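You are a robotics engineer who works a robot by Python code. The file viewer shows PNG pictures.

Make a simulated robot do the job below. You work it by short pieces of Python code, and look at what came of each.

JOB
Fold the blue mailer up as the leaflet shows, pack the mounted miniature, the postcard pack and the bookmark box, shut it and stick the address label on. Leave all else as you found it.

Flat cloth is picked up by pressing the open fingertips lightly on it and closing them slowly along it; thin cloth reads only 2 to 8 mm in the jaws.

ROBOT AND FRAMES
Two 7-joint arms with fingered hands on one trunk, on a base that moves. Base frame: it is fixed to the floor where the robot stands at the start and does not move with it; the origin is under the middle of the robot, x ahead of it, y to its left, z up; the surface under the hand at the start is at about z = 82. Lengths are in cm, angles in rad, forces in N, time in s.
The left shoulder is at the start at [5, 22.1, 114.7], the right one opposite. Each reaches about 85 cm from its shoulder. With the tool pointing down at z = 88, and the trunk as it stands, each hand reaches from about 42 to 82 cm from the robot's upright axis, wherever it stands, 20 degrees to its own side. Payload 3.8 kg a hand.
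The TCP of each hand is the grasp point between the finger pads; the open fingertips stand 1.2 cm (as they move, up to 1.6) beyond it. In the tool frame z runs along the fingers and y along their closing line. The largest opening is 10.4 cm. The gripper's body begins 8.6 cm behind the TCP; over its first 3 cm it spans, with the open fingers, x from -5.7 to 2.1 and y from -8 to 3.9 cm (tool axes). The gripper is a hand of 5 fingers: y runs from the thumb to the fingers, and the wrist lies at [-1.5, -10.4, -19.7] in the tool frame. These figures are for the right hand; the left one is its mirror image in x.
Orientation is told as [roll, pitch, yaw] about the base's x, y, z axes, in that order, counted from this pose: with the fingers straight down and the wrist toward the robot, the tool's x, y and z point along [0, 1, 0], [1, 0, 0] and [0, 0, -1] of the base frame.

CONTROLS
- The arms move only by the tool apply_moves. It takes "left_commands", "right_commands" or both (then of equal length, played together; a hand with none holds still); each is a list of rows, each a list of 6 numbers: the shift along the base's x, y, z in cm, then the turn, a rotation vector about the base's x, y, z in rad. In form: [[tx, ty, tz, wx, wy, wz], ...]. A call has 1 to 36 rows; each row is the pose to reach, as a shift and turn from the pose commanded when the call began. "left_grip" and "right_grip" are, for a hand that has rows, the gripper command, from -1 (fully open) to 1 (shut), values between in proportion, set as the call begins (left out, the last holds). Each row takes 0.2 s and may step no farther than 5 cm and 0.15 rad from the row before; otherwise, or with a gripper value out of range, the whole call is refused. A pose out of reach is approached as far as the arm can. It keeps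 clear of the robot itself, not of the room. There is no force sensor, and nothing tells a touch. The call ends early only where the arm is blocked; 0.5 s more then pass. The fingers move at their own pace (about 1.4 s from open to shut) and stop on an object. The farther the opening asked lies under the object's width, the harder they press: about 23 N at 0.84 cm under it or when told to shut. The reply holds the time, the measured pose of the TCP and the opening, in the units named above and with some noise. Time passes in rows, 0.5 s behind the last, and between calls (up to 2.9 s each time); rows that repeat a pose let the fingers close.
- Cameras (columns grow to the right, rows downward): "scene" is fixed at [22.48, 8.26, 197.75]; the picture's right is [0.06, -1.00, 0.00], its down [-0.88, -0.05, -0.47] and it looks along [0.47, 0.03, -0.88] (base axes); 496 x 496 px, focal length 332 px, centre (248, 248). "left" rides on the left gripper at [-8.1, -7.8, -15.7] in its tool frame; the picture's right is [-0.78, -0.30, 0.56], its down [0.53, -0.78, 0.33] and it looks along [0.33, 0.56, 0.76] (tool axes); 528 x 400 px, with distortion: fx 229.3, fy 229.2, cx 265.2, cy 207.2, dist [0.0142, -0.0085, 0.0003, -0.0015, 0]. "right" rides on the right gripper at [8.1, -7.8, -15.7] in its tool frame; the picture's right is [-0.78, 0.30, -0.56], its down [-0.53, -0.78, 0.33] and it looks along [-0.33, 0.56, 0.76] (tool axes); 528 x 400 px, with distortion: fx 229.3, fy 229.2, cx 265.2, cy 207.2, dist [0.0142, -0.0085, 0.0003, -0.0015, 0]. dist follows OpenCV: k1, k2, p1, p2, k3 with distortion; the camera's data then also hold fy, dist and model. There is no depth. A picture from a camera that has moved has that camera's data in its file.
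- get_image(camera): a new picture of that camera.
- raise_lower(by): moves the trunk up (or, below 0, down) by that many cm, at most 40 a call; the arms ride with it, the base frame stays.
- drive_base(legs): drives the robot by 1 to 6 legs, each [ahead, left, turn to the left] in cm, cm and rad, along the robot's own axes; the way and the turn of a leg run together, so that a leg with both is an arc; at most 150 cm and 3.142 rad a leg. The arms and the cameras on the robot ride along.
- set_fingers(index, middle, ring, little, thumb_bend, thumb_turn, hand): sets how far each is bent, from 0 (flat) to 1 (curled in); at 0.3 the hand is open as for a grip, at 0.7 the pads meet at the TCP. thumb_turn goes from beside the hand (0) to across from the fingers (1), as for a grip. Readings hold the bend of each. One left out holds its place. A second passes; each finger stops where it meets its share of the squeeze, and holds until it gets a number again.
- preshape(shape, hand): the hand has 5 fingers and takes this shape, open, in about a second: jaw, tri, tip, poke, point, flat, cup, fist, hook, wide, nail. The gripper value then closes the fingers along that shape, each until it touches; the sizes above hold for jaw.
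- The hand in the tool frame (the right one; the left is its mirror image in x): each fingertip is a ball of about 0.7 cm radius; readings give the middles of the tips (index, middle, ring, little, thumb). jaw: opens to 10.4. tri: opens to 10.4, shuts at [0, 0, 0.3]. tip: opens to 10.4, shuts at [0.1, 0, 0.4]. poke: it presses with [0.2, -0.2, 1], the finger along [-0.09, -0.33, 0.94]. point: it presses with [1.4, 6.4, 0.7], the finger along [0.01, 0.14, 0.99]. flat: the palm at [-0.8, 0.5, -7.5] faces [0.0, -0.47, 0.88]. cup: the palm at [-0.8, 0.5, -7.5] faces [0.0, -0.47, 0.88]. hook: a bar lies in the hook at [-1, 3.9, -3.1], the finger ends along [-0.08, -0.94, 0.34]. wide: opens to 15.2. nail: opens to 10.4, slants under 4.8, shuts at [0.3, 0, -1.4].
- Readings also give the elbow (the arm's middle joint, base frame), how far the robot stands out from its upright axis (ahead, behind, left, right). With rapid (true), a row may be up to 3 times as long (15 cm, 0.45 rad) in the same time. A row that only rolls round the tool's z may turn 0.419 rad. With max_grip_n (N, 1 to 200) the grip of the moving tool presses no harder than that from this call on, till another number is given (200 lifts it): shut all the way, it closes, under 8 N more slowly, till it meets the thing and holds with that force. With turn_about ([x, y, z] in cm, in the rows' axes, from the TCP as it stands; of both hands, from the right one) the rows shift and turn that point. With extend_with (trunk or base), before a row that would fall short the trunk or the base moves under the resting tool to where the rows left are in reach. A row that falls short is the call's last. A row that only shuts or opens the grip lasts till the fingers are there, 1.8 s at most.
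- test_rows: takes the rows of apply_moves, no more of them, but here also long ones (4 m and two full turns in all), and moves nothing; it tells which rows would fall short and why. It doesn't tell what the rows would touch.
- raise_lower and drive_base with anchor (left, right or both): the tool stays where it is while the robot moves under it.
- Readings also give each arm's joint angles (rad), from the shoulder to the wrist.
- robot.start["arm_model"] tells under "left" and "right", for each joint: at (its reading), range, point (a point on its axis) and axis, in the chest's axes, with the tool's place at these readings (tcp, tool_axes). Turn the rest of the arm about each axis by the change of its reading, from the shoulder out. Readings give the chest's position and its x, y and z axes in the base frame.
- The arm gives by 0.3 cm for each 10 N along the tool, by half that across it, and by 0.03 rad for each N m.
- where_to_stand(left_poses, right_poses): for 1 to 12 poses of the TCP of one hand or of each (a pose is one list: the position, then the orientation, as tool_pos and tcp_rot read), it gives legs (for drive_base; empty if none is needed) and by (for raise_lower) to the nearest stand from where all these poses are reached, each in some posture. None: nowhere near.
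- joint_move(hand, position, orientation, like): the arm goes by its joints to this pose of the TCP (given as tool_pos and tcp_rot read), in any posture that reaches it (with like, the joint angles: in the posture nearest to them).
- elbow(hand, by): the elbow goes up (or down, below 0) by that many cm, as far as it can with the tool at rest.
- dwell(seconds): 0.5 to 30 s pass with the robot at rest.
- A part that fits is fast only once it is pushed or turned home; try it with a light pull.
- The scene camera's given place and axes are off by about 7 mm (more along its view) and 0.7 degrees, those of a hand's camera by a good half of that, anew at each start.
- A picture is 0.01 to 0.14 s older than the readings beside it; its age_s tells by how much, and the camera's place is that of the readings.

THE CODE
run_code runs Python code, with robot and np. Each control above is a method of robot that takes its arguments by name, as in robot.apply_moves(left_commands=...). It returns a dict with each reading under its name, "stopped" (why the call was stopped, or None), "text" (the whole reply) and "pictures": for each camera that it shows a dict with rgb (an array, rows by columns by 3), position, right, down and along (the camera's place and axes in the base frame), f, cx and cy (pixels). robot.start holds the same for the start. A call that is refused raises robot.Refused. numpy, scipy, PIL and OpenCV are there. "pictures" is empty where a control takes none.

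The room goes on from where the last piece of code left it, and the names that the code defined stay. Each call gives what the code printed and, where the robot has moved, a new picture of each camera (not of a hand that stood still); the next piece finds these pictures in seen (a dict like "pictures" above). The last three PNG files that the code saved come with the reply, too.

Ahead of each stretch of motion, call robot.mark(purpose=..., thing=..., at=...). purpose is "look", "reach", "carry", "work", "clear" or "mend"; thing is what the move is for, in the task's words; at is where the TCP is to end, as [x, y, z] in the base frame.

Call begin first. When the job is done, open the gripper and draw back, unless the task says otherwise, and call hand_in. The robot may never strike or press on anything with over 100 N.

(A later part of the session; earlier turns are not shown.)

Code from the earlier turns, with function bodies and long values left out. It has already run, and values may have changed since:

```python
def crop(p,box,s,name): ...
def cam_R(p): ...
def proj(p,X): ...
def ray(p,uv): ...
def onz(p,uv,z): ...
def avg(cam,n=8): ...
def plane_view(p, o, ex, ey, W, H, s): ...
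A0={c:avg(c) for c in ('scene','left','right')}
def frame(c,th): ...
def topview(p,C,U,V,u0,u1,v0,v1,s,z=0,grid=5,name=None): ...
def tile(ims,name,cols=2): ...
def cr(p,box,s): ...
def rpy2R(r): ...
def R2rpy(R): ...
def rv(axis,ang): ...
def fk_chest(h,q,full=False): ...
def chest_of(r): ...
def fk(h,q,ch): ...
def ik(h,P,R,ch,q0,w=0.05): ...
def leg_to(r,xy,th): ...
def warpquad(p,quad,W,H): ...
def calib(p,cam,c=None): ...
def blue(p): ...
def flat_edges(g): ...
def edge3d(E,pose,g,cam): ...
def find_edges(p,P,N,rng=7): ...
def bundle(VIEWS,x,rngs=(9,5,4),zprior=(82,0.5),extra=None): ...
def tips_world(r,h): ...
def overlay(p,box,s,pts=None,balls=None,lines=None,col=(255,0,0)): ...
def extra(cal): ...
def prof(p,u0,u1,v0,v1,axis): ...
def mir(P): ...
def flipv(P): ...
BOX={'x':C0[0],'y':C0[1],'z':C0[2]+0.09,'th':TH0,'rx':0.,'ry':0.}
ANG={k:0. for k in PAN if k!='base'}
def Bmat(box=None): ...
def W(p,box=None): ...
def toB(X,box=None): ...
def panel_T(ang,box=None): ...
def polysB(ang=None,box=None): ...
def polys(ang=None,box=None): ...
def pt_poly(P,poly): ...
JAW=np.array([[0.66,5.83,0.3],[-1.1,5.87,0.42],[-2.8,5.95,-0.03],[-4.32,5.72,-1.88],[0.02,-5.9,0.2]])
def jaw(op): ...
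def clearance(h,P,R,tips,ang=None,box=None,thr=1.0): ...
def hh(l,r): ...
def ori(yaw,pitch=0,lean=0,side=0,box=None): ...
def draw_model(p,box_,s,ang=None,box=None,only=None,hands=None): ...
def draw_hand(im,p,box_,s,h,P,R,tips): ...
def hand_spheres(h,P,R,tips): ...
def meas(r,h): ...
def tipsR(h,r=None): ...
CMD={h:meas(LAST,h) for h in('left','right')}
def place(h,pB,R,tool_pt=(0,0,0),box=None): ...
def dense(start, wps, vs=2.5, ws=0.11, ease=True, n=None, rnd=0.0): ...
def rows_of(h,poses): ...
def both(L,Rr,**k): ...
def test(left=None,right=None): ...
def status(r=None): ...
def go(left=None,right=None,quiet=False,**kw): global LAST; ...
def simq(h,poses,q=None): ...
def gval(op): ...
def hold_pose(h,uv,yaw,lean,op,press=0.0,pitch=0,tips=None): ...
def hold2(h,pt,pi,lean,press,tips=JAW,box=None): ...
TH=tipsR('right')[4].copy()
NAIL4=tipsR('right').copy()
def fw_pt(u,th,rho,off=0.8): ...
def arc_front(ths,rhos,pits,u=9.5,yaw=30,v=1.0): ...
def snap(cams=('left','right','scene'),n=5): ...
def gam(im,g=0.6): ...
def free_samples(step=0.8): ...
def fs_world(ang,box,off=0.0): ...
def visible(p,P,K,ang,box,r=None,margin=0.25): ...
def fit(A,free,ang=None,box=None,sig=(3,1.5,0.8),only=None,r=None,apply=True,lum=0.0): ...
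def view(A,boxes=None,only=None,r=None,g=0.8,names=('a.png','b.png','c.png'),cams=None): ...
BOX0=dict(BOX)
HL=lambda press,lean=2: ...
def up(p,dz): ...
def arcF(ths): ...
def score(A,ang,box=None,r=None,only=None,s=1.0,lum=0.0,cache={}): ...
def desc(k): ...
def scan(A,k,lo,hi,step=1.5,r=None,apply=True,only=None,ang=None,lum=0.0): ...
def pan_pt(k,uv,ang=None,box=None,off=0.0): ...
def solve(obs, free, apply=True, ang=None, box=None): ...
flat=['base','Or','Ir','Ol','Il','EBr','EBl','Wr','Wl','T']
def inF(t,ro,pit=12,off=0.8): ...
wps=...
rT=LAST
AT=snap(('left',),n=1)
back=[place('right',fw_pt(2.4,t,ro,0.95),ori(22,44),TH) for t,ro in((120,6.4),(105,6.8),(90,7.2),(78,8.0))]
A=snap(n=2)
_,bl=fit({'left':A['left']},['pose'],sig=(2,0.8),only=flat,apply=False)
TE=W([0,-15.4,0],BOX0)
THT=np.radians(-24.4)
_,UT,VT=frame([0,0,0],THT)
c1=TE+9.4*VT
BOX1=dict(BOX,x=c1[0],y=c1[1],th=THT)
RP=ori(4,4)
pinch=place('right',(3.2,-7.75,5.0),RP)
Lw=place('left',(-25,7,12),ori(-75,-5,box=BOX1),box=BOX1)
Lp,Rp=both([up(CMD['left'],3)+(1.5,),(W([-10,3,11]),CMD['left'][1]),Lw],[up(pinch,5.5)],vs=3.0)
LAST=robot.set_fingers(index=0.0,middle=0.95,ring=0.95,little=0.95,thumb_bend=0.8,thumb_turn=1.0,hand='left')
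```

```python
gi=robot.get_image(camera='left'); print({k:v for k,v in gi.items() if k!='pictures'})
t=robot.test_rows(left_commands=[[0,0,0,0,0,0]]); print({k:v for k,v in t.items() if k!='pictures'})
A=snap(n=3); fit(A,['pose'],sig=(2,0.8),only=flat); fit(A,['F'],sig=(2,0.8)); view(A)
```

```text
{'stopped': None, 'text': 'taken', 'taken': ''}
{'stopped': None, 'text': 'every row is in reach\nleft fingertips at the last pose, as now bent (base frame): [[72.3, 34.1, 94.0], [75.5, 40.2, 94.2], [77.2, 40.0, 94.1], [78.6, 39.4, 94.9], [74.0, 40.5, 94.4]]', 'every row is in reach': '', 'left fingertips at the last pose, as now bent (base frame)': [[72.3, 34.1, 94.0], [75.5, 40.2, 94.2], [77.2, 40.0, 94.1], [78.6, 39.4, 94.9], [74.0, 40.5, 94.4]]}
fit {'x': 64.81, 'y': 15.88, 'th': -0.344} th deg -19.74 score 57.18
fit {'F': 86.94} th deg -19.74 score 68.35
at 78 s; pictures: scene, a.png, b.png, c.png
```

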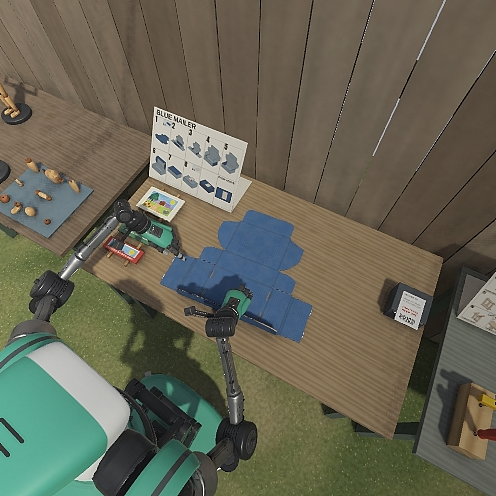

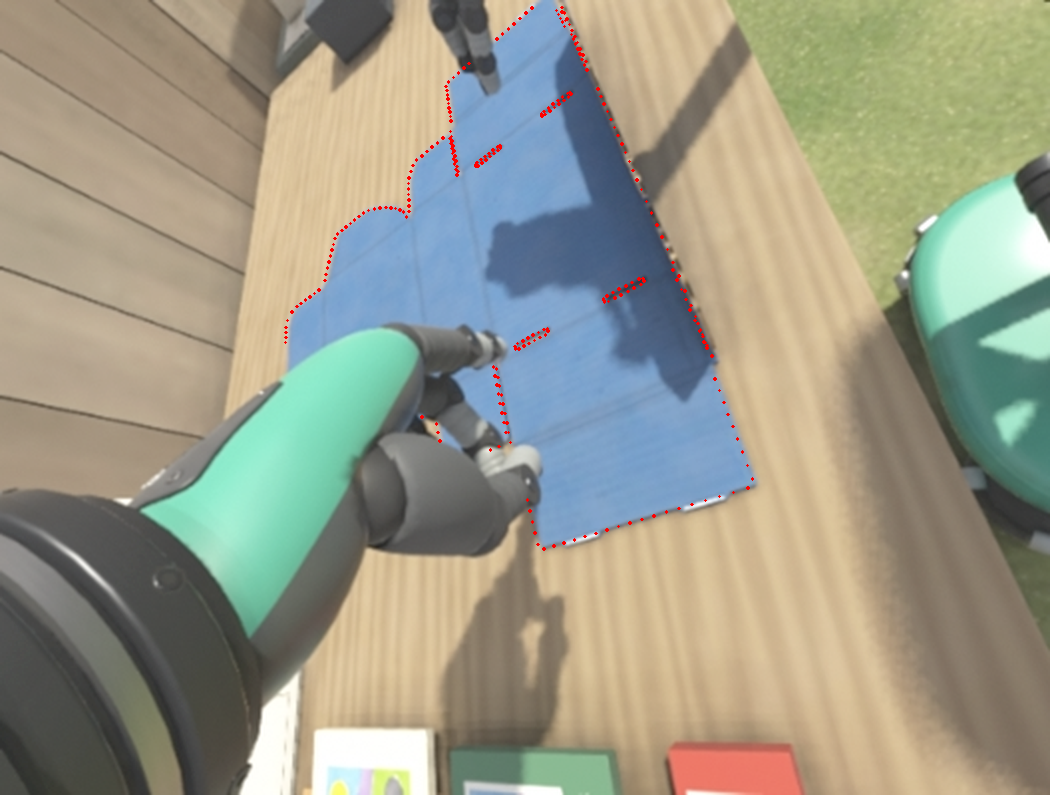

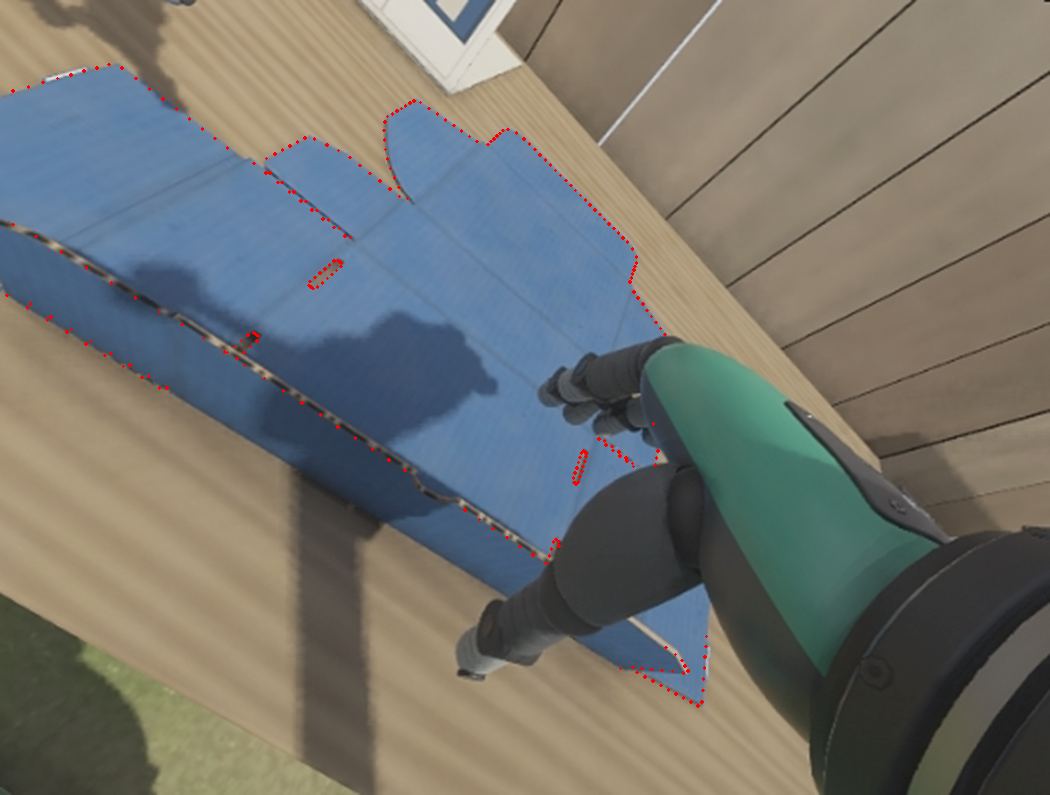

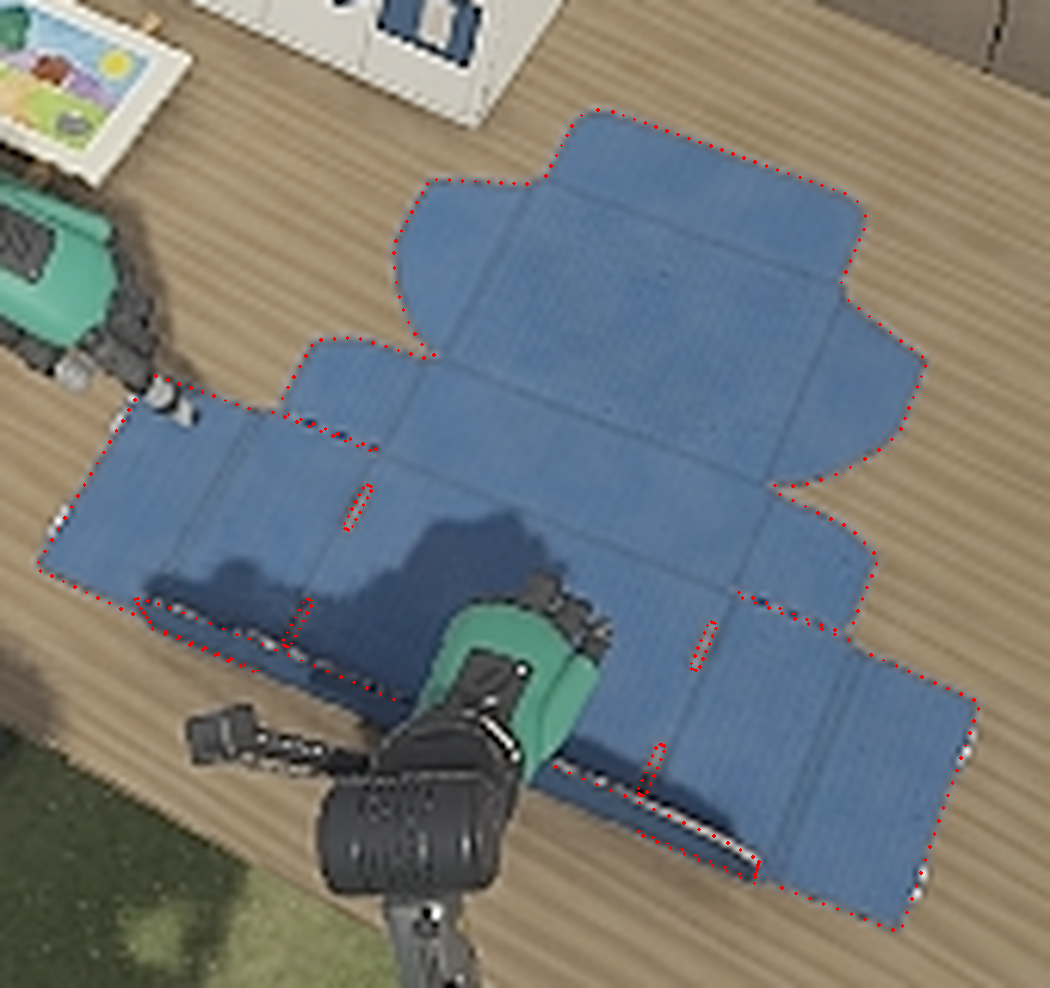

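```python
LAST=robot.preshape(shape='point',hand='left'); print(LAST['left_fingertips'],LAST['left_bend'],LAST['time_s'])
LAST=robot.set_fingers(index=0.0,hand='left'); print(LAST['left_fingertips'],LAST['left_bend'],LAST['time_s'])
ANG['F']=87.5
pinch=place('right',(3.2,-7.95,5.0),RP)
Rp=dense(CMD['right'],[pinch],vs=1.5); Rp+= [Rp[-1]]*3
r=go(right=Rp,right_grip=1.0,max_grip_n=15)
```

```text
[[-1.49, 6.38, -0.14], [0.99, -0.76, -5.56], [2.49, -1.07, -5.54], [3.66, -0.95, -6.24], [-1.87, 3.31, -2.71]] [0.28, 0.98, 0.96, 0.97, 1.0, 0.58] 80.0
[[-1.16, 9.45, -2.2], [0.98, -0.7, -5.9], [2.48, -0.98, -6.18], [3.7, -1.03, -6.71], [-1.78, 3.02, -2.72]] [0.02, 1.0, 1.0, 1.0, 0.99, 0.87] 81.2
NOTE ["right joints allow a turn about the tool's z of: [1.222, -3.665]"]
left tcpB [-27.19   0.56  12.09] err [ 0.24 -0.02  0.09] [ 0.004 -0.001  0.003] w 5.0 fingers q [0.92, 0.803, -0.41, 1.574, 1.405, -1.635, -0.756] elb [-49. -27.  20.]
   tipsB [[-17.35, 1.15, 13.62], [-27.55, 1.47, 18.03], [-28.07, 2.9, 18.34], [-28.3, 4.09, 18.87], [-23.68, -0.61, 14.53]]
   tips [[-1.21, 9.61, -2.37], [0.98, -0.7, -5.9], [2.48, -0.98, -6.18], [3.7, -1.03, -6.71], [-1.78, 3.02, -2.72]] [0.01, 1.0, 1.0, 1.0, 0.99, 0.87]
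right tcpB [ 3.21 -8.07  4.84] err [ 0.01 -0.12 -0.16] [0.001 0.002 0.003] w 3.94 jaw q [0.546, 0.278, -0.559, 2.016, 0.218, -1.518, 0.408] elb [ 20. -44.   8.]
   tipsB [[2.46, -6.01, 4.61], [4.13, -5.33, 4.64], [5.72, -5.28, 4.98], [7.32, -5.31, 6.23], [3.46, -10.99, 4.33]]
   tips [[0.6, 2.08, 0.38], [-1.11, 2.64, 0.38], [-2.7, 2.61, 0.04], [-4.29, 2.55, -1.22], [-0.04, -2.96, 0.3]] [0.59, 0.55, 0.56, 0.57, 0.53, 1.0]
t 83.5 stopped None chest [16.25, 45.92, 115.36]
at 84 s; pictures: scene, right
```

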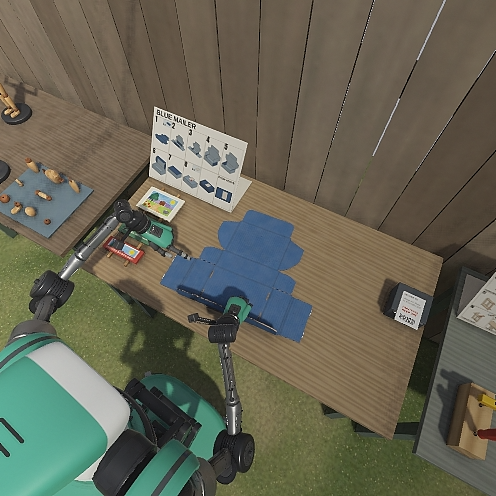

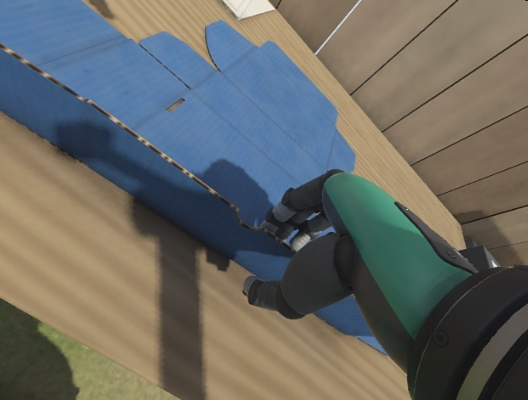

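```python
r=go(right=[CMD['right']],right_grip=1.0)
STK=tipsR('left').copy()
```

```text
NOTE ["right joints allow a turn about the tool's z of: [1.222, -3.665]"]
left tcpB [-27.19   0.56  12.09] err [ 0.24 -0.02  0.09] [ 0.004 -0.001  0.003] w 5.0 fingers q [0.92, 0.803, -0.41, 1.574, 1.405, -1.635, -0.756] elb [-49. -27.  20.]
   tipsB [[-17.35, 1.15, 13.62], [-27.55, 1.47, 18.03], [-28.07, 2.9, 18.34], [-28.3, 4.09, 18.87], [-23.68, -0.61, 14.53]]
   tips [[-1.21, 9.61, -2.37], [0.98, -0.7, -5.9], [2.48, -0.98, -6.18], [3.7, -1.03, -6.71], [-1.78, 3.02, -2.72]] [0.01, 1.0, 1.0, 1.0, 0.99, 0.87]
right tcpB [ 3.22 -8.06  4.83] err [ 0.02 -0.11 -0.17] [-0.001  0.003  0.001] w 0.0 jaw q [0.546, 0.278, -0.559, 2.016, 0.216, -1.518, 0.408] elb [ 20. -44.   8.]
   tipsB [[2.3, -7.81, 4.42], [4.27, -7.63, 4.66], [6.0, -7.66, 4.81], [7.51, -7.58, 6.03], [3.21, -9.01, 4.5]]
   tips [[0.9, 0.29, 0.43], [-1.08, 0.35, 0.19], [-2.8, 0.21, 0.02], [-4.31, 0.27, -1.2], [0.07, -0.96, 0.26]] [0.7, 0.71, 0.71, 0.72, 0.68, 1.0]
t 85.3 stopped None chest [16.25, 45.91, 115.36]
at 85 s; pictures: scene, right
```

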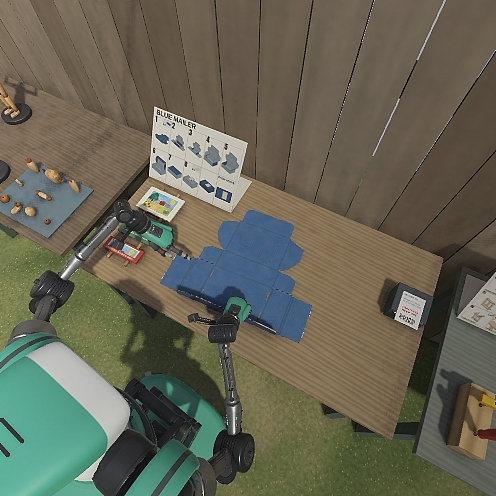

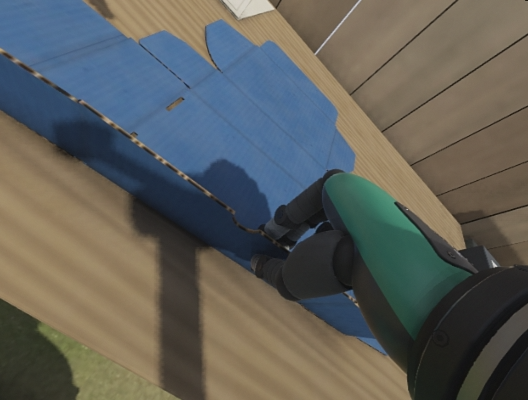

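```python
def carry_pose(pose_,b0,b1,dz=0):
    P,R=pose_; return W(toB(P,b0)+[0,0,dz],b1),Bmat(b1)@Bmat(b0).T@R
IXS=STK[0]
Rlift=carry_pose(CMD['right'],BOX,BOX1,12)
RS=ori(-68,-3,box=BOX1)
Lin=place('left',(-14.3,21.0,1.3),RS,IXS,BOX1); Lw=place('left',(-20.5,18.3,4.0),RS,IXS,BOX1)
print(simq('left',dense(CMD['left'],[Lw,Lin])))
X,rad,nm=hand_spheres('left',*Lin,STK); XB_=toB(X,BOX1)
for n_ in set(nm): i=[k for k in range(len(nm)) if nm[k]==n_]; j=i[np.argmin((XB_[:,2]-rad)[i])]; print(n_,XB_[j].round(1),round(XB_[j,2]-rad[j],1))
print('leaflet corners',toB(onz(calib(A0['scene'],'scene'),[(149.0,176.8),(231.2,213.0)],81.9),BOX1))
print('goods',toB(onz(calib(A0['scene'],'scene'),[(185.2,201.4),(169.2,222.3),(164,225),(148.5,245),(144.5,252),(136,264)],84.5),BOX1))
Lp,Rp=both([Lw],[up(CMD['right'],2.5)+(1.2,),Rlift],vs=1.8); test(Lp,Rp)
```

```text
(array([ 1.12,  0.47, -0.55,  0.78,  1.23, -1.34, -1.11]), np.float64(0.0))
cam [-27.6   7.8  16.4] 14.4
wrist [-29.9  17.6  14.7] 10.8
little [-23.1  23.3   4.3] 3.3
thumb [-20.2  18.    2. ] 1.3
index [-14.3  21.    1.3] 0.6
palm [-21.6  18.7   8.2] 6.4
middle [-21.1  20.4   2.7] 1.7
ring [-22.2  22.    3. ] 2.0
leaflet corners [[-58.276  39.394  -0.064]
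 [-16.24   39.544  -0.064]]
goods [[-35.156  34.167   2.536]
 [-35.219  22.422   2.536]
 [-36.341  20.377   2.536]
 [-36.425   9.966   2.536]
 [-35.968   6.736   2.536]
 [-35.757   1.075   2.536]]
TEST every row is in reach
left fingertips at the last pose, as now bent (base frame): [[83.0, 32.7, 86.1], [85.6, 42.8, 90.0], [87.1, 43.0, 90.4], [88.3, 42.9, 90.9], [82.7, 39.2, 86.7]]
right fingertips at the last pose, as now bent (base frame): [[50.0, 22.6, 98.6], [49.3, 20.8, 98.8], [48.5, 19.3, 99.0], [48.0, 17.9, 100.2], [48.5, 22.4, 98.6]]
at 85 s; pictures: scene
```

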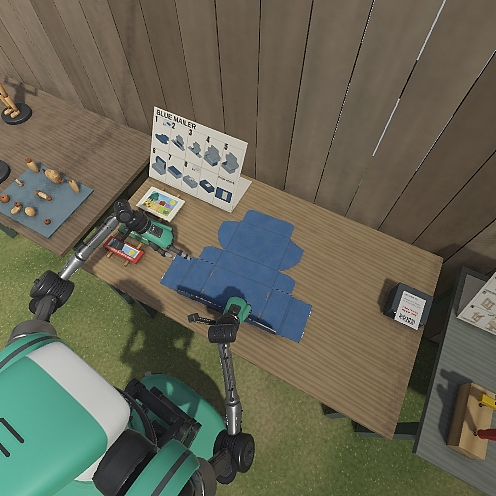

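```python
robot.mark(purpose='carry',thing='blue mailer, lifted by its front wall to get under the lid',at=[float(v) for v in Rlift[0]])
r=go(Lp,Rp)
A=snap(n=2)
BOXF=dict(BOX)
tl=np.radians(15); c=W([0,-7.75+7.75*np.cos(tl),12-7.75*np.sin(tl)],BOX1)
BOX.update(x=c[0],y=c[1],z=c[2],th=THT,rx=-15); ANG['F']=75
fit(A,['pose','z','rx','ry','B'],sig=(6,3,1.5),only=flat); fit(A,['pose','z','rx','ry','B','L'],sig=(2,1),only=flat)
view(A); print(toB(polys()['Wl'],BOX1).round(1),toB(polys()['EBl'],BOX1).round(1),toB(polys()['T'],BOX1).round(1))
```

```text
NOTE ["left joints allow a turn about the tool's z of: [0.349, -3.142]", "right joints allow a turn about the tool's z of: [1.745, -4.189]"]
left tcpB [-31.58   9.67   2.17] err [ 0.09 -0.07  0.03] [ 0.001 -0.002  0.001] w 5.0 fingers q [1.019, 0.649, -0.466, 0.997, 1.3, -1.443, -1.082] elb [-45. -25.  19.]
   tipsB [[-21.95, 11.41, 4.05], [-32.26, 10.48, 8.09], [-32.96, 11.83, 8.39], [-33.35, 12.99, 8.92], [-28.04, 8.91, 4.73]]
   tips [[-1.21, 9.61, -2.37], [0.98, -0.7, -5.9], [2.48, -0.98, -6.18], [3.7, -1.03, -6.71], [-1.78, 3.02, -2.72]] [0.01, 1.0, 1.0, 1.0, 0.99, 0.87]
right tcpB [ -0.54 -16.57  16.87] err [ 0.    0.04 -0.13] [-0.002  0.    -0.003] w 0.0 jaw q [0.846, 0.318, -0.724, 2.335, 0.36, -2.009, 0.789] elb [ 22. -38.  13.]
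   tipsB [[-0.83, -16.16, 16.49], [0.55, -16.23, 16.7], [2.27, -16.58, 16.8], [3.78, -16.46, 18.08], [-0.54, -17.35, 16.54]]
   tips [[0.3, 0.38, 0.4], [-1.08, 0.35, 0.19], [-2.81, 0.03, 0.07], [-4.31, 0.27, -1.2], [-0.01, -0.8, 0.27]] [0.69, 0.71, 0.72, 0.72, 0.69, 1.0]
t 88.3 stopped None chest [16.27, 45.92, 115.34]
fit {'x': 57.07, 'y': 20.83, 'th': -0.525, 'z': 91.52, 'rx': -16.74, 'ry': -3.02, 'B': 2.69} th deg -30.08 score 42.61
fit {'x': 57.08, 'y': 20.82, 'th': -0.525, 'z': 91.54, 'rx': -16.51, 'ry': -3.04, 'B': 1.46, 'L': 1.25} th deg -30.09 score 47.09
[[ -8.3  15.3   4.8]
 [ -9.6  15.7   4.7]
 [-10.9  16.8   4.4]
 [-12.2  18.3   4. ]
 [-13.3  20.2   3.5]
 [-14.1  22.2   2.9]
 [-13.6  27.6   1.6]
 [ -6.8  29.3   1.4]] [[ -9.7   8.4   6.7]
 [-16.7   9.    6.3]
 [-17.1   9.5   6.2]
 [-16.6  14.2   4.9]
 [-14.2  15.2   4.7]
 [ -9.   15.1   4.8]] [[-6.3 29.8  1.3]
 [14.6 27.8  2.4]
 [15.2 33.   1.1]
 [14.8 34.2  0.8]
 [13.6 34.8  0.6]
 [-3.9 36.4 -0.3]
 [-5.1 36.  -0.3]
 [-5.8 34.9 -0. ]]
at 88 s; pictures: scene, right, left, a.png, b.png, c.png
```

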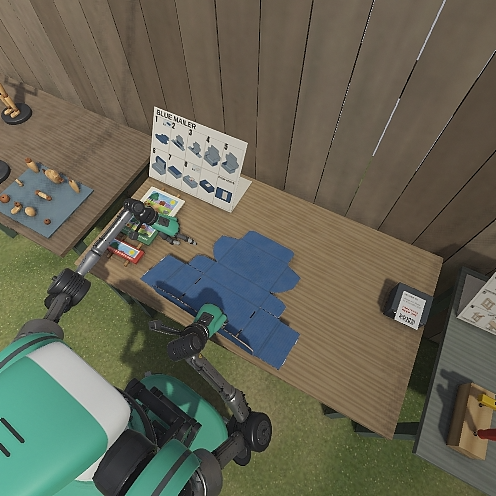

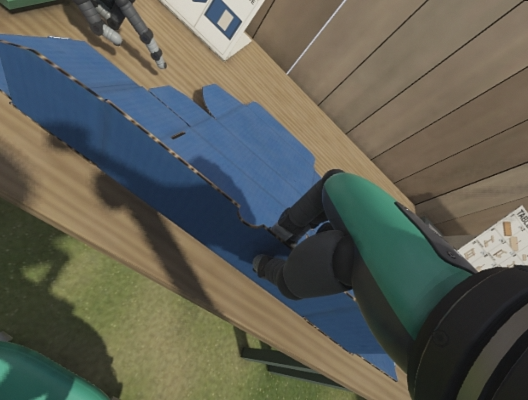

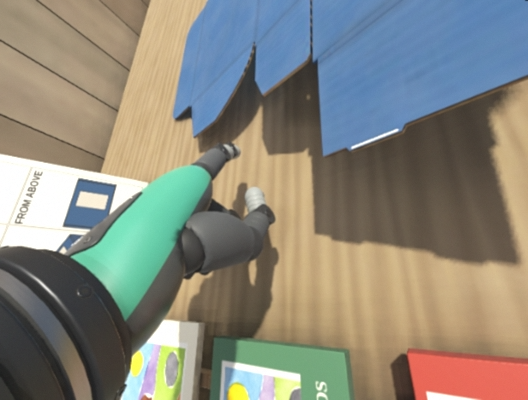

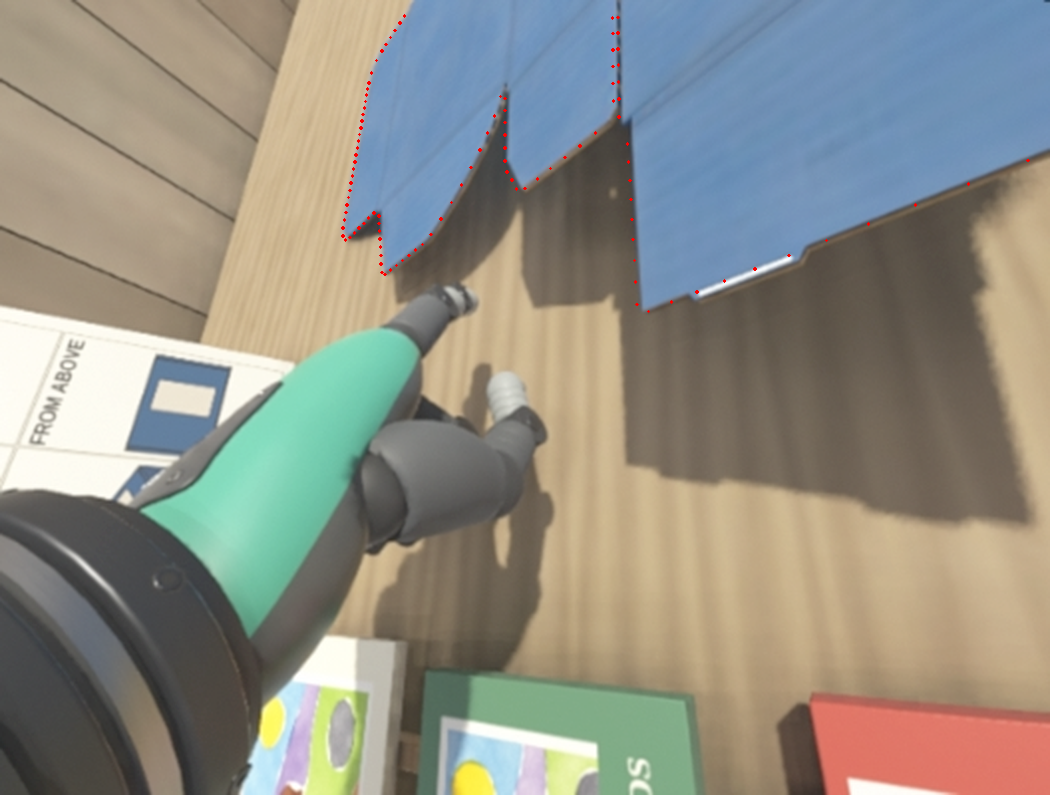

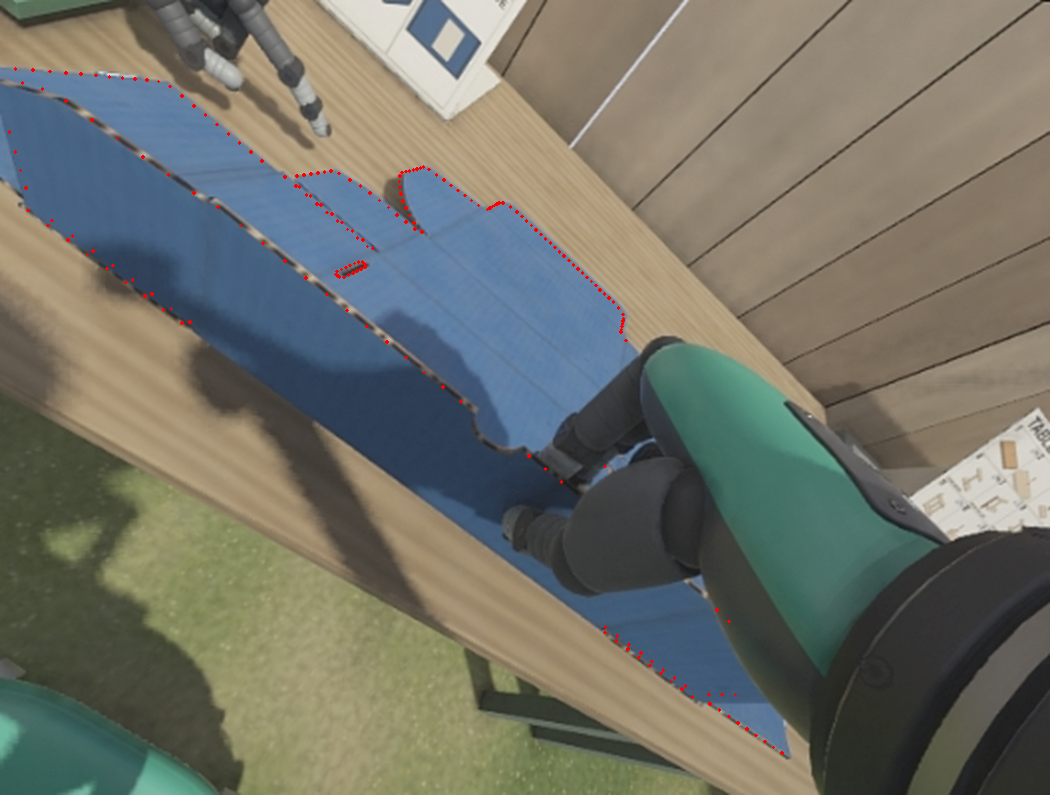

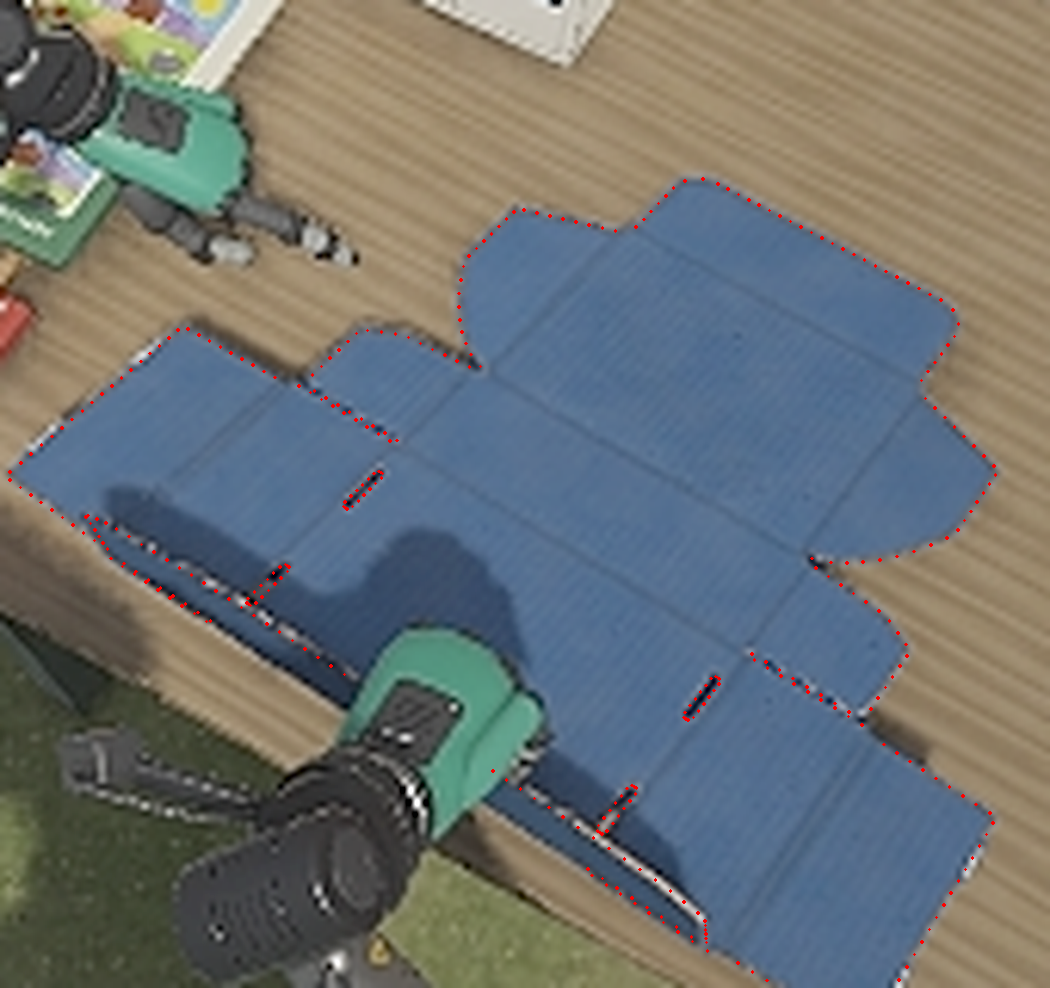

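```python
RS=ori(-70,-3,box=BOX1)
Lp=dense(CMD['left'],[place('left',(-16.8,20.2,1.5),RS,IXS,BOX1)+(1.6,),place('left',(-11.4,22.0,1.35),RS,IXS,BOX1)+(1.2,)])
test(left=Lp)
robot.mark(purpose='reach',thing='underside of the lid of the blue mailer',at=[float(v) for v in Lp[-1][0]])
r=go(left=Lp,quiet=True)
P,R=CMD['right']; Pd=P+[0,0,-11.7]+0.9*VT
Rp=dense(CMD['right'],[(Pd,rv([0,0,1],np.radians(1.5))@R)],vs=1.8)
robot.mark(purpose='carry',thing='blue mailer',at=[float(v) for v in Pd])
r=go(right=Rp)
A=snap(n=2)
c=W([1,0.3,1.3],BOX1); BOX.update(x=c[0],y=c[1],z=c[2],th=np.radians(-28),rx=8,ry=2); ANG.update(B=4,L=0,F=92)
fit(A,['pose','z','rx','ry','B'],sig=(6,3,1.5),only=flat); fit(A,['pose','z','rx','ry','B','L','Wl'],sig=(2,1),only=flat); view(A)
```

```text
TEST every row is in reach
left fingertips at the last pose, as now bent (base frame): [[82.6, 22.9, 83.4], [85.6, 32.9, 87.3], [87.1, 33.0, 87.7], [88.3, 32.9, 88.2], [82.5, 29.4, 84.0]]
NOTE ["left joints allow a turn about the tool's z of: [0.0, -2.618]"]
NOTE ["right joints allow a turn about the tool's z of: [0.524, -4.189]"]
left tcpB [-23.83  17.88 -10.06] err [ 0.09 -0.08  0.03] [0.004 0.003 0.006] w 5.08 fingers q [1.199, 0.379, -0.557, 0.651, 1.194, -1.328, -1.148] elb [-32. -18.  12.]
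   tipsB [[-14.44, 21.0, -7.91], [-24.59, 18.56, -4.12], [-25.49, 19.79, -3.82], [-26.04, 20.88, -3.28], [-20.2, 17.66, -7.51]]
   tips [[-1.31, 9.68, -2.67], [0.98, -0.7, -5.9], [2.48, -0.98, -6.18], [3.7, -1.03, -6.71], [-1.78, 3.02, -2.72]] [0.0, 1.0, 1.0, 1.0, 0.99, 0.87]
right tcpB [ 2.83 -6.35 -4.43] err [ 0.06  0.03 -0.15] [ 0.002  0.    -0.001] w 0.0 jaw q [0.592, 0.476, -0.836, 2.276, 0.197, -1.634, 0.796] elb [ 33. -31.  -0.]
   tipsB [[2.38, -5.9, -4.82], [3.82, -5.79, -4.59], [5.35, -5.9, -4.39], [7.03, -5.35, -3.21], [2.99, -7.11, -4.75]]
   tips [[0.36, 0.5, 0.43], [-1.08, 0.35, 0.19], [-2.56, -0.04, -0.04], [-4.31, 0.27, -1.2], [-0.01, -0.8, 0.27]] [0.68, 0.72, 0.72, 0.72, 0.69, 1.0]
t 93.0 stopped None chest [16.26, 45.91, 115.34]
fit {'x': 58.66, 'y': 19.83, 'th': -0.59, 'z': 82.67, 'rx': 0.69, 'ry': 1.83, 'B': 2.92} th deg -33.81 score 41.23
fit {'x': 58.65, 'y': 19.84, 'th': -0.591, 'z': 82.69, 'rx': 0.8, 'ry': 1.76, 'B': 2.75, 'L': -0.07, 'Wl': 1.88} th deg -33.86 score 45.46
at 93 s; pictures: scene, right, left, a.png, b.png, c.png
```

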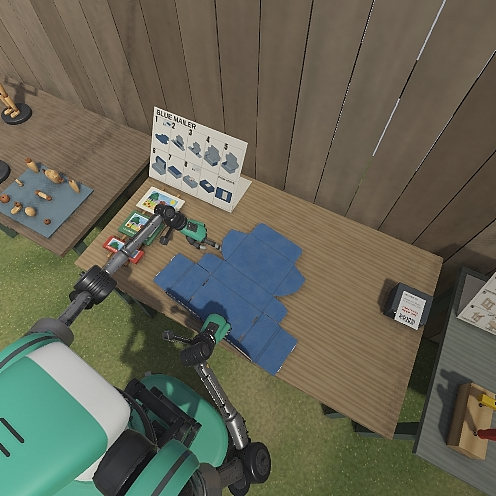

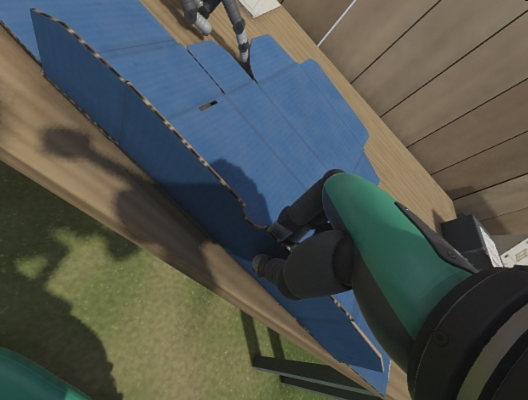

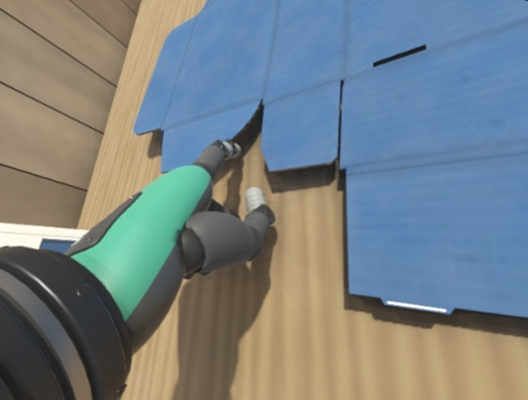

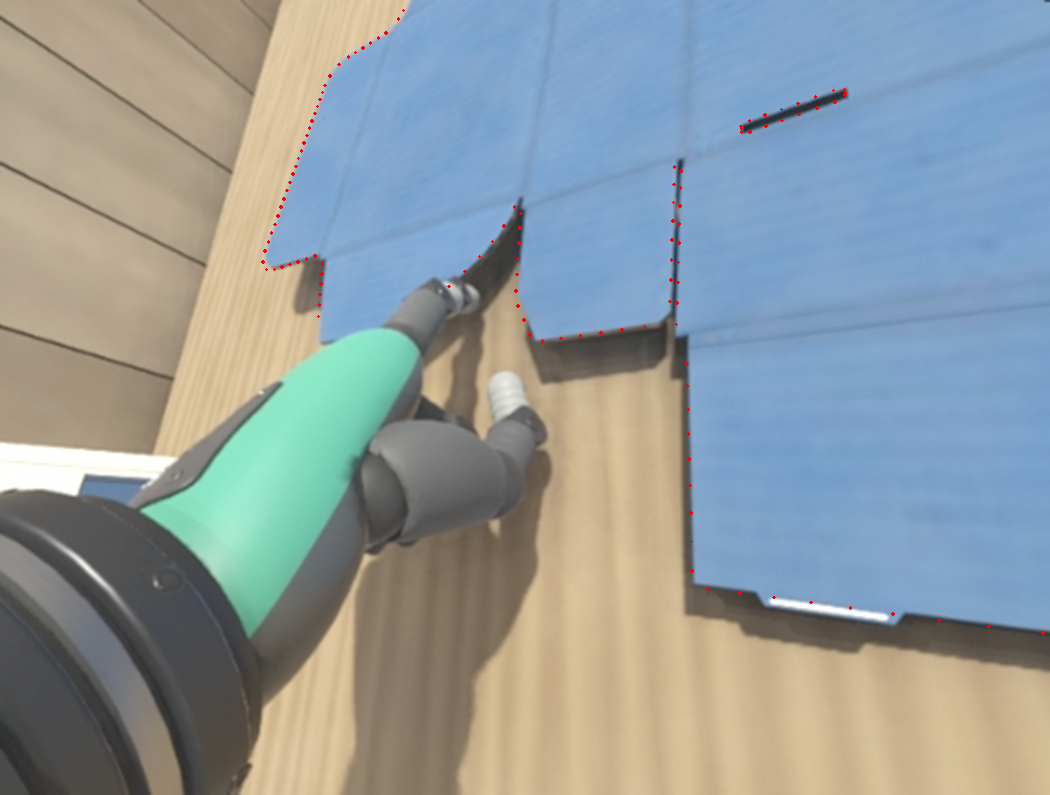

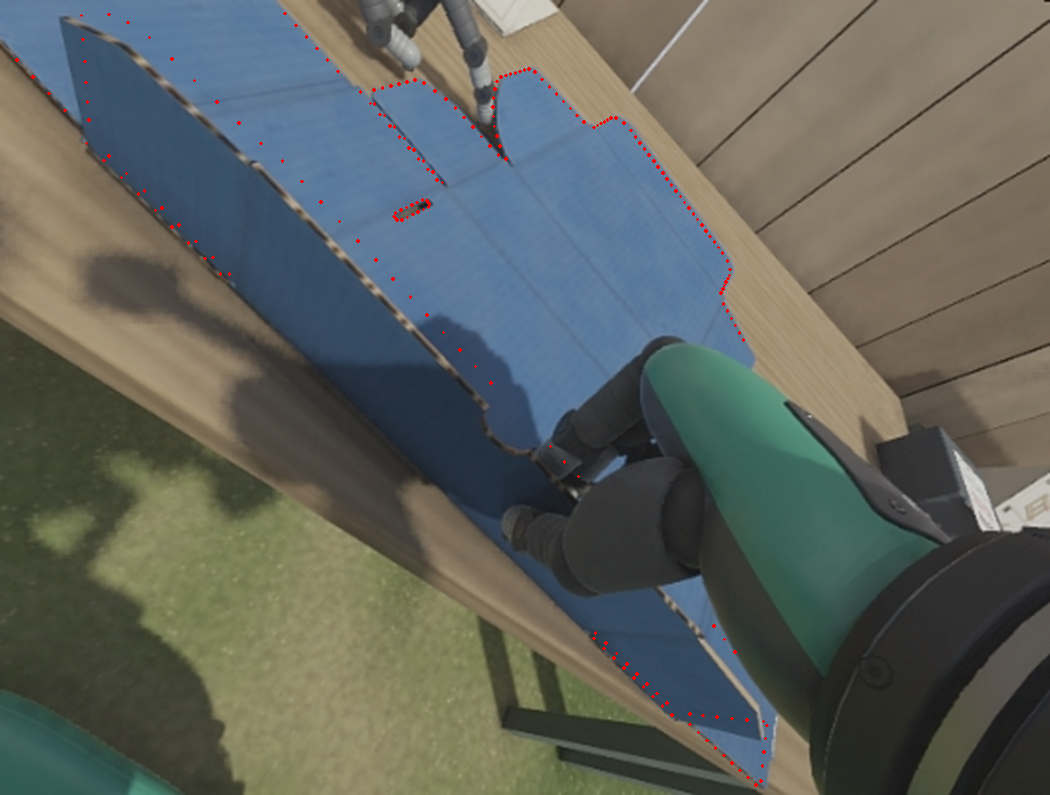

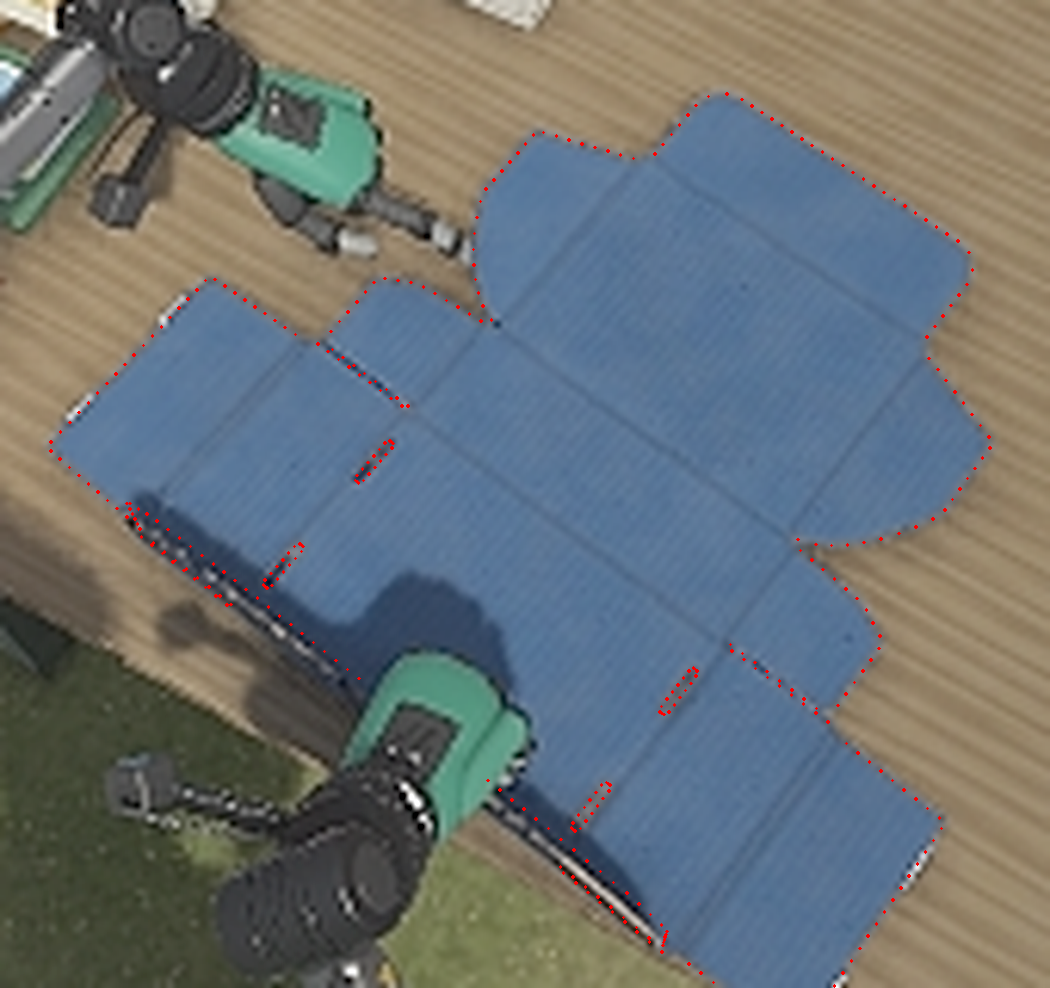

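```python
ZB=BOX1['z']; ANG['F']=85
BP=dict(BOX,z=ZB,rx=0,ry=0)
STK=tipsR('left').copy(); IXS=STK[0]
print(toB(tips_world(LAST,'left'),BP).round(2)); print(toB(polys()['Wl'],BP).round(2)); print(toB(polys()['base'],BP).round(2)); print(toB(tips_world(LAST,'right'),BP).round(2))
print('table edge',toB([TE-12*UT,TE+12*UT,TE+27*UT],BP).round(1))
print('yaw now',np.degrees(np.arctan2(-(Bmat(BP).T@CMD['left'][1][:,1])[0],(Bmat(BP).T@CMD['left'][1][:,1])[1])))
tp=toB(tips_world(LAST,'left'),BP)[0]
def low(h,pose_,tips,box):
    X,rad,nm=hand_spheres(h,*pose_,tips); XB_=toB(X,box); out={}
    for n_ in sorted(set(nm)): i=[k for k in range(len(nm)) if nm[k]==n_]; j=i[np.argmin((XB_[:,2]-rad)[i])]; out[n_]=(XB_[j,:2].round(0).tolist(),round(float(XB_[j,2]-rad[j]),1))
    return out
for d,yaw,pit in(((0.8,0.6,1.5),-62,4),((1.5,1.0,3.5),-64,15),((2.3,1.2,5.5),-66,24)):
    p=place('left',tp+d,ori(yaw,pit,box=BP),IXS,BP); print(simq('left',dense(CMD['left'],[p])),low('left',p,STK,BP))
```

```text
[[-15.73  18.16   1.66]
 [-25.71  15.06   5.45]
 [-26.68  16.22   5.75]
 [-27.31  17.27   6.29]
 [-21.27  14.44   2.06]]
[[-10.98  15.38   1.65]
 [-12.28  15.68   1.75]
 [-13.77  16.67   1.9 ]
 [-15.17  18.07   2.08]
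 [-16.46  19.86   2.27]
 [-17.51  21.86   2.46]
 [-17.5   27.5    2.8 ]
 [-10.96  29.86   2.53]]
[[-12.03  -7.75   0.99]
 [ 12.02  -7.75   0.25]
 [ 12.03   7.75   0.47]
 [-12.02   7.75   1.21]]
[[ 2.81 -7.58  4.75]
 [ 4.25 -7.37  4.98]
 [ 5.78 -7.39  5.18]
 [ 7.42 -6.72  6.36]
 [ 3.5  -8.75  4.82]]
table edge [[-11.4 -12.8   0. ]
 [ 12.3  -8.9   0. ]
 [ 27.1  -6.4   0. ]]
yaw now -60.54157448544861
(array([ 1.23,  0.34, -0.49,  0.52,  1.27, -1.3 , -1.3 ]), np.float64(0.0)) {'cam': ([-28.0, 4.0], 13.7), 'index': ([-15.0, 19.0], 2.5), 'little': ([-24.0, 20.0], 3.9), 'middle': ([-22.0, 17.0], 2.4), 'palm': ([-23.0, 15.0], 7.0), 'ring': ([-23.0, 19.0], 2.7), 'thumb': ([-21.0, 15.0], 2.0), 'wrist': ([-32.0, 13.0], 10.3)}
(array([ 1.34,  0.27, -0.37,  0.19,  1.38, -1.29, -1.59]), np.float64(0.16)) {'cam': ([-30.0, 4.0], 11.8), 'index': ([-14.0, 19.0], 4.5), 'little': ([-24.0, 21.0], 4.4), 'middle': ([-21.0, 18.0], 3.2), 'palm': ([-23.0, 16.0], 7.3), 'ring': ([-22.0, 20.0], 3.3), 'thumb': ([-20.0, 16.0], 2.8), 'wrist': ([-33.0, 13.0], 8.8)}
(array([ 1.31,  0.26, -0.24,  0.19,  1.42, -1.31, -1.68]), np.float64(1.05)) {'cam': ([-31.0, 4.0], 10.4), 'index': ([-13.0, 19.0], 6.5), 'little': ([-23.0, 21.0], 5.2), 'middle': ([-20.0, 19.0], 4.1), 'palm': ([-23.0, 16.0], 7.8), 'ring': ([-21.0, 20.0], 4.2), 'thumb': ([-23.0, 15.0], 3.2), 'wrist': ([-33.0, 14.0], 7.7)}
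at 93 s; pictures: none, as the robot has not moved
```

```python
def rot_box(b,deg,about):
    pv=W(np.r_[about,0],b); c=pv+rv([0,0,1],np.radians(deg))@(W([0,0,0],b)-pv); return dict(b,x=c[0],y=c[1],th=b['th']+np.radians(deg))
Lw=[];Rw=[]; P0,Rr0=CMD['right']; root=W([3.5,-7.75,0.5],BP)
for k,tip,yaw,pit in((0.25,(-15.1,18.6,2.3),-62,4),(0.5,(-14.5,19.0,3.2),-65,12),(1,(-12.8,19.8,5.0),-70,24)):
    b=rot_box(BP,9*k,(3.5,-7.75)); Lw.append(place('left',tip,ori(yaw,pit,box=b),IXS,b))
    Q=rv([0,0,1],np.radians(12*k))@rv(Bmat(BP)[:,0],np.radians(10*k)); Rw.append((root+Q@(P0-root)+[0,0,0.6*k],Q@Rr0))
BT=rot_box(BP,9,(3.5,-7.75))
print(low('left',Lw[-1],STK,BT),simq('left',Lw))
Lp,Rp=both(Lw,Rw,vs=1.2,ws=0.07); print(len(Lp)); test(Lp,Rp)
```

```text
{'cam': ([-31.0, 6.0], 8.3), 'index': ([-13.0, 20.0], 4.3), 'little': ([-22.0, 22.0], 3.0), 'middle': ([-20.0, 20.0], 2.0), 'palm': ([-22.0, 17.0], 5.6), 'ring': ([-21.0, 21.0], 2.0), 'thumb': ([-23.0, 16.0], 1.0), 'wrist': ([-33.0, 16.0], 5.6)} (array([ 1.03,  0.4 , -0.26,  0.6 ,  1.52, -1.28, -1.51]), np.float64(0.0))
9
TEST every row is in reach
left fingertips at the last pose, as now bent (base frame): [[82.1, 24.5, 87.1], [85.3, 35.0, 85.6], [86.8, 35.3, 85.9], [88.0, 35.4, 86.3], [82.1, 30.5, 84.4]]
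right fingertips at the last pose, as now bent (base frame): [[50.0, 22.2, 87.3], [49.5, 20.8, 87.7], [48.9, 19.3, 87.9], [48.7, 17.7, 89.1], [48.5, 21.9, 87.2]]
at 93 s; pictures: scene
```

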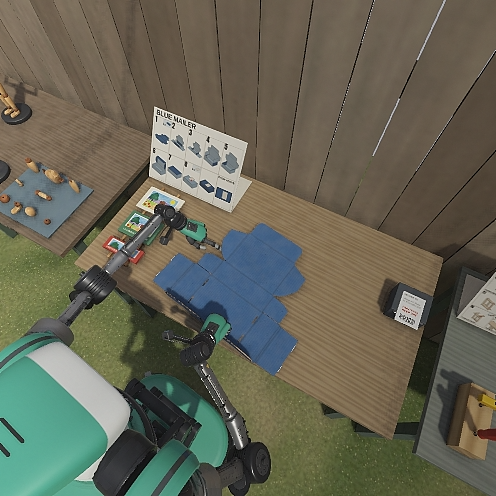

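```python
robot.mark(purpose='mend',thing='left index under the lid of the blue mailer',at=[float(v) for v in Lp[-1][0]])
r=go(Lp,Rp,quiet=True)
A=snap(n=2)
c=W([0,0,2.2],BT); BOX.update(x=c[0],y=c[1],z=c[2],th=BT['th'],rx=9,ry=3); ANG.update(B=3,L=0,F=85,Wl=0)
fit(A,['pose','z','rx','ry','B'],sig=(7,4,2),only=flat); fit(A,['pose','z','rx','ry','B','L','Wl'],sig=(2,1),only=flat); scan(A,'F',70,100); view(A)
BP=dict(BOX,z=ZB,rx=0,ry=0); print(toB(tips_world(LAST,'left'),BP).round(2)); print(toB(polys()['Wl'],BP).round(2)); print(toB(polys()['base'],BP).round(2)); print('table edge',toB([TE-12*UT,TE+12*UT],BP).round(1))
```

```text
NOTE ["left joints allow a turn about the tool's z of: [0.0, -3.142]", "right joints allow a turn about the tool's z of: [1.396, -4.189]"]
fit {'x': 58.46, 'y': 20.65, 'th': -0.509, 'z': 84.21, 'rx': 7.16, 'ry': 3.42, 'B': 2.18} th deg -29.14 score 35.13
fit {'x': 58.49, 'y': 20.62, 'th': -0.507, 'z': 84.19, 'rx': 7.48, 'ry': 3.48, 'B': 0.75, 'L': 1.56, 'Wl': 1.12} th deg -29.05 score 42.92
F [(88.0, 0.077), (70.0, 0.03)]
[[-14.83  18.94   4.89]
 [-25.63  16.4    3.7 ]
 [-26.59  17.62   3.85]
 [-27.33  18.61   4.32]
 [-20.21  15.85   2.32]]
[[-10.91  15.21   5.  ]
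 [-12.21  15.5    5.15]
 [-13.7   16.47   5.44]
 [-15.08  17.84   5.79]
 [-16.37  19.61   6.2 ]
 [-17.4   21.57   6.62]
 [-17.36  27.14   7.58]
 [-10.82  29.5    7.46]]
[[-12.04  -7.73   1.94]
 [ 11.98  -7.64   0.49]
 [ 12.04   7.73   2.5 ]
 [-11.98   7.64   3.96]]
table edge [[-11.8 -11.3   0. ]
 [ 12.1  -9.4   0. ]]
at 95 s; pictures: scene, right, left, a.png, b.png, c.png
```

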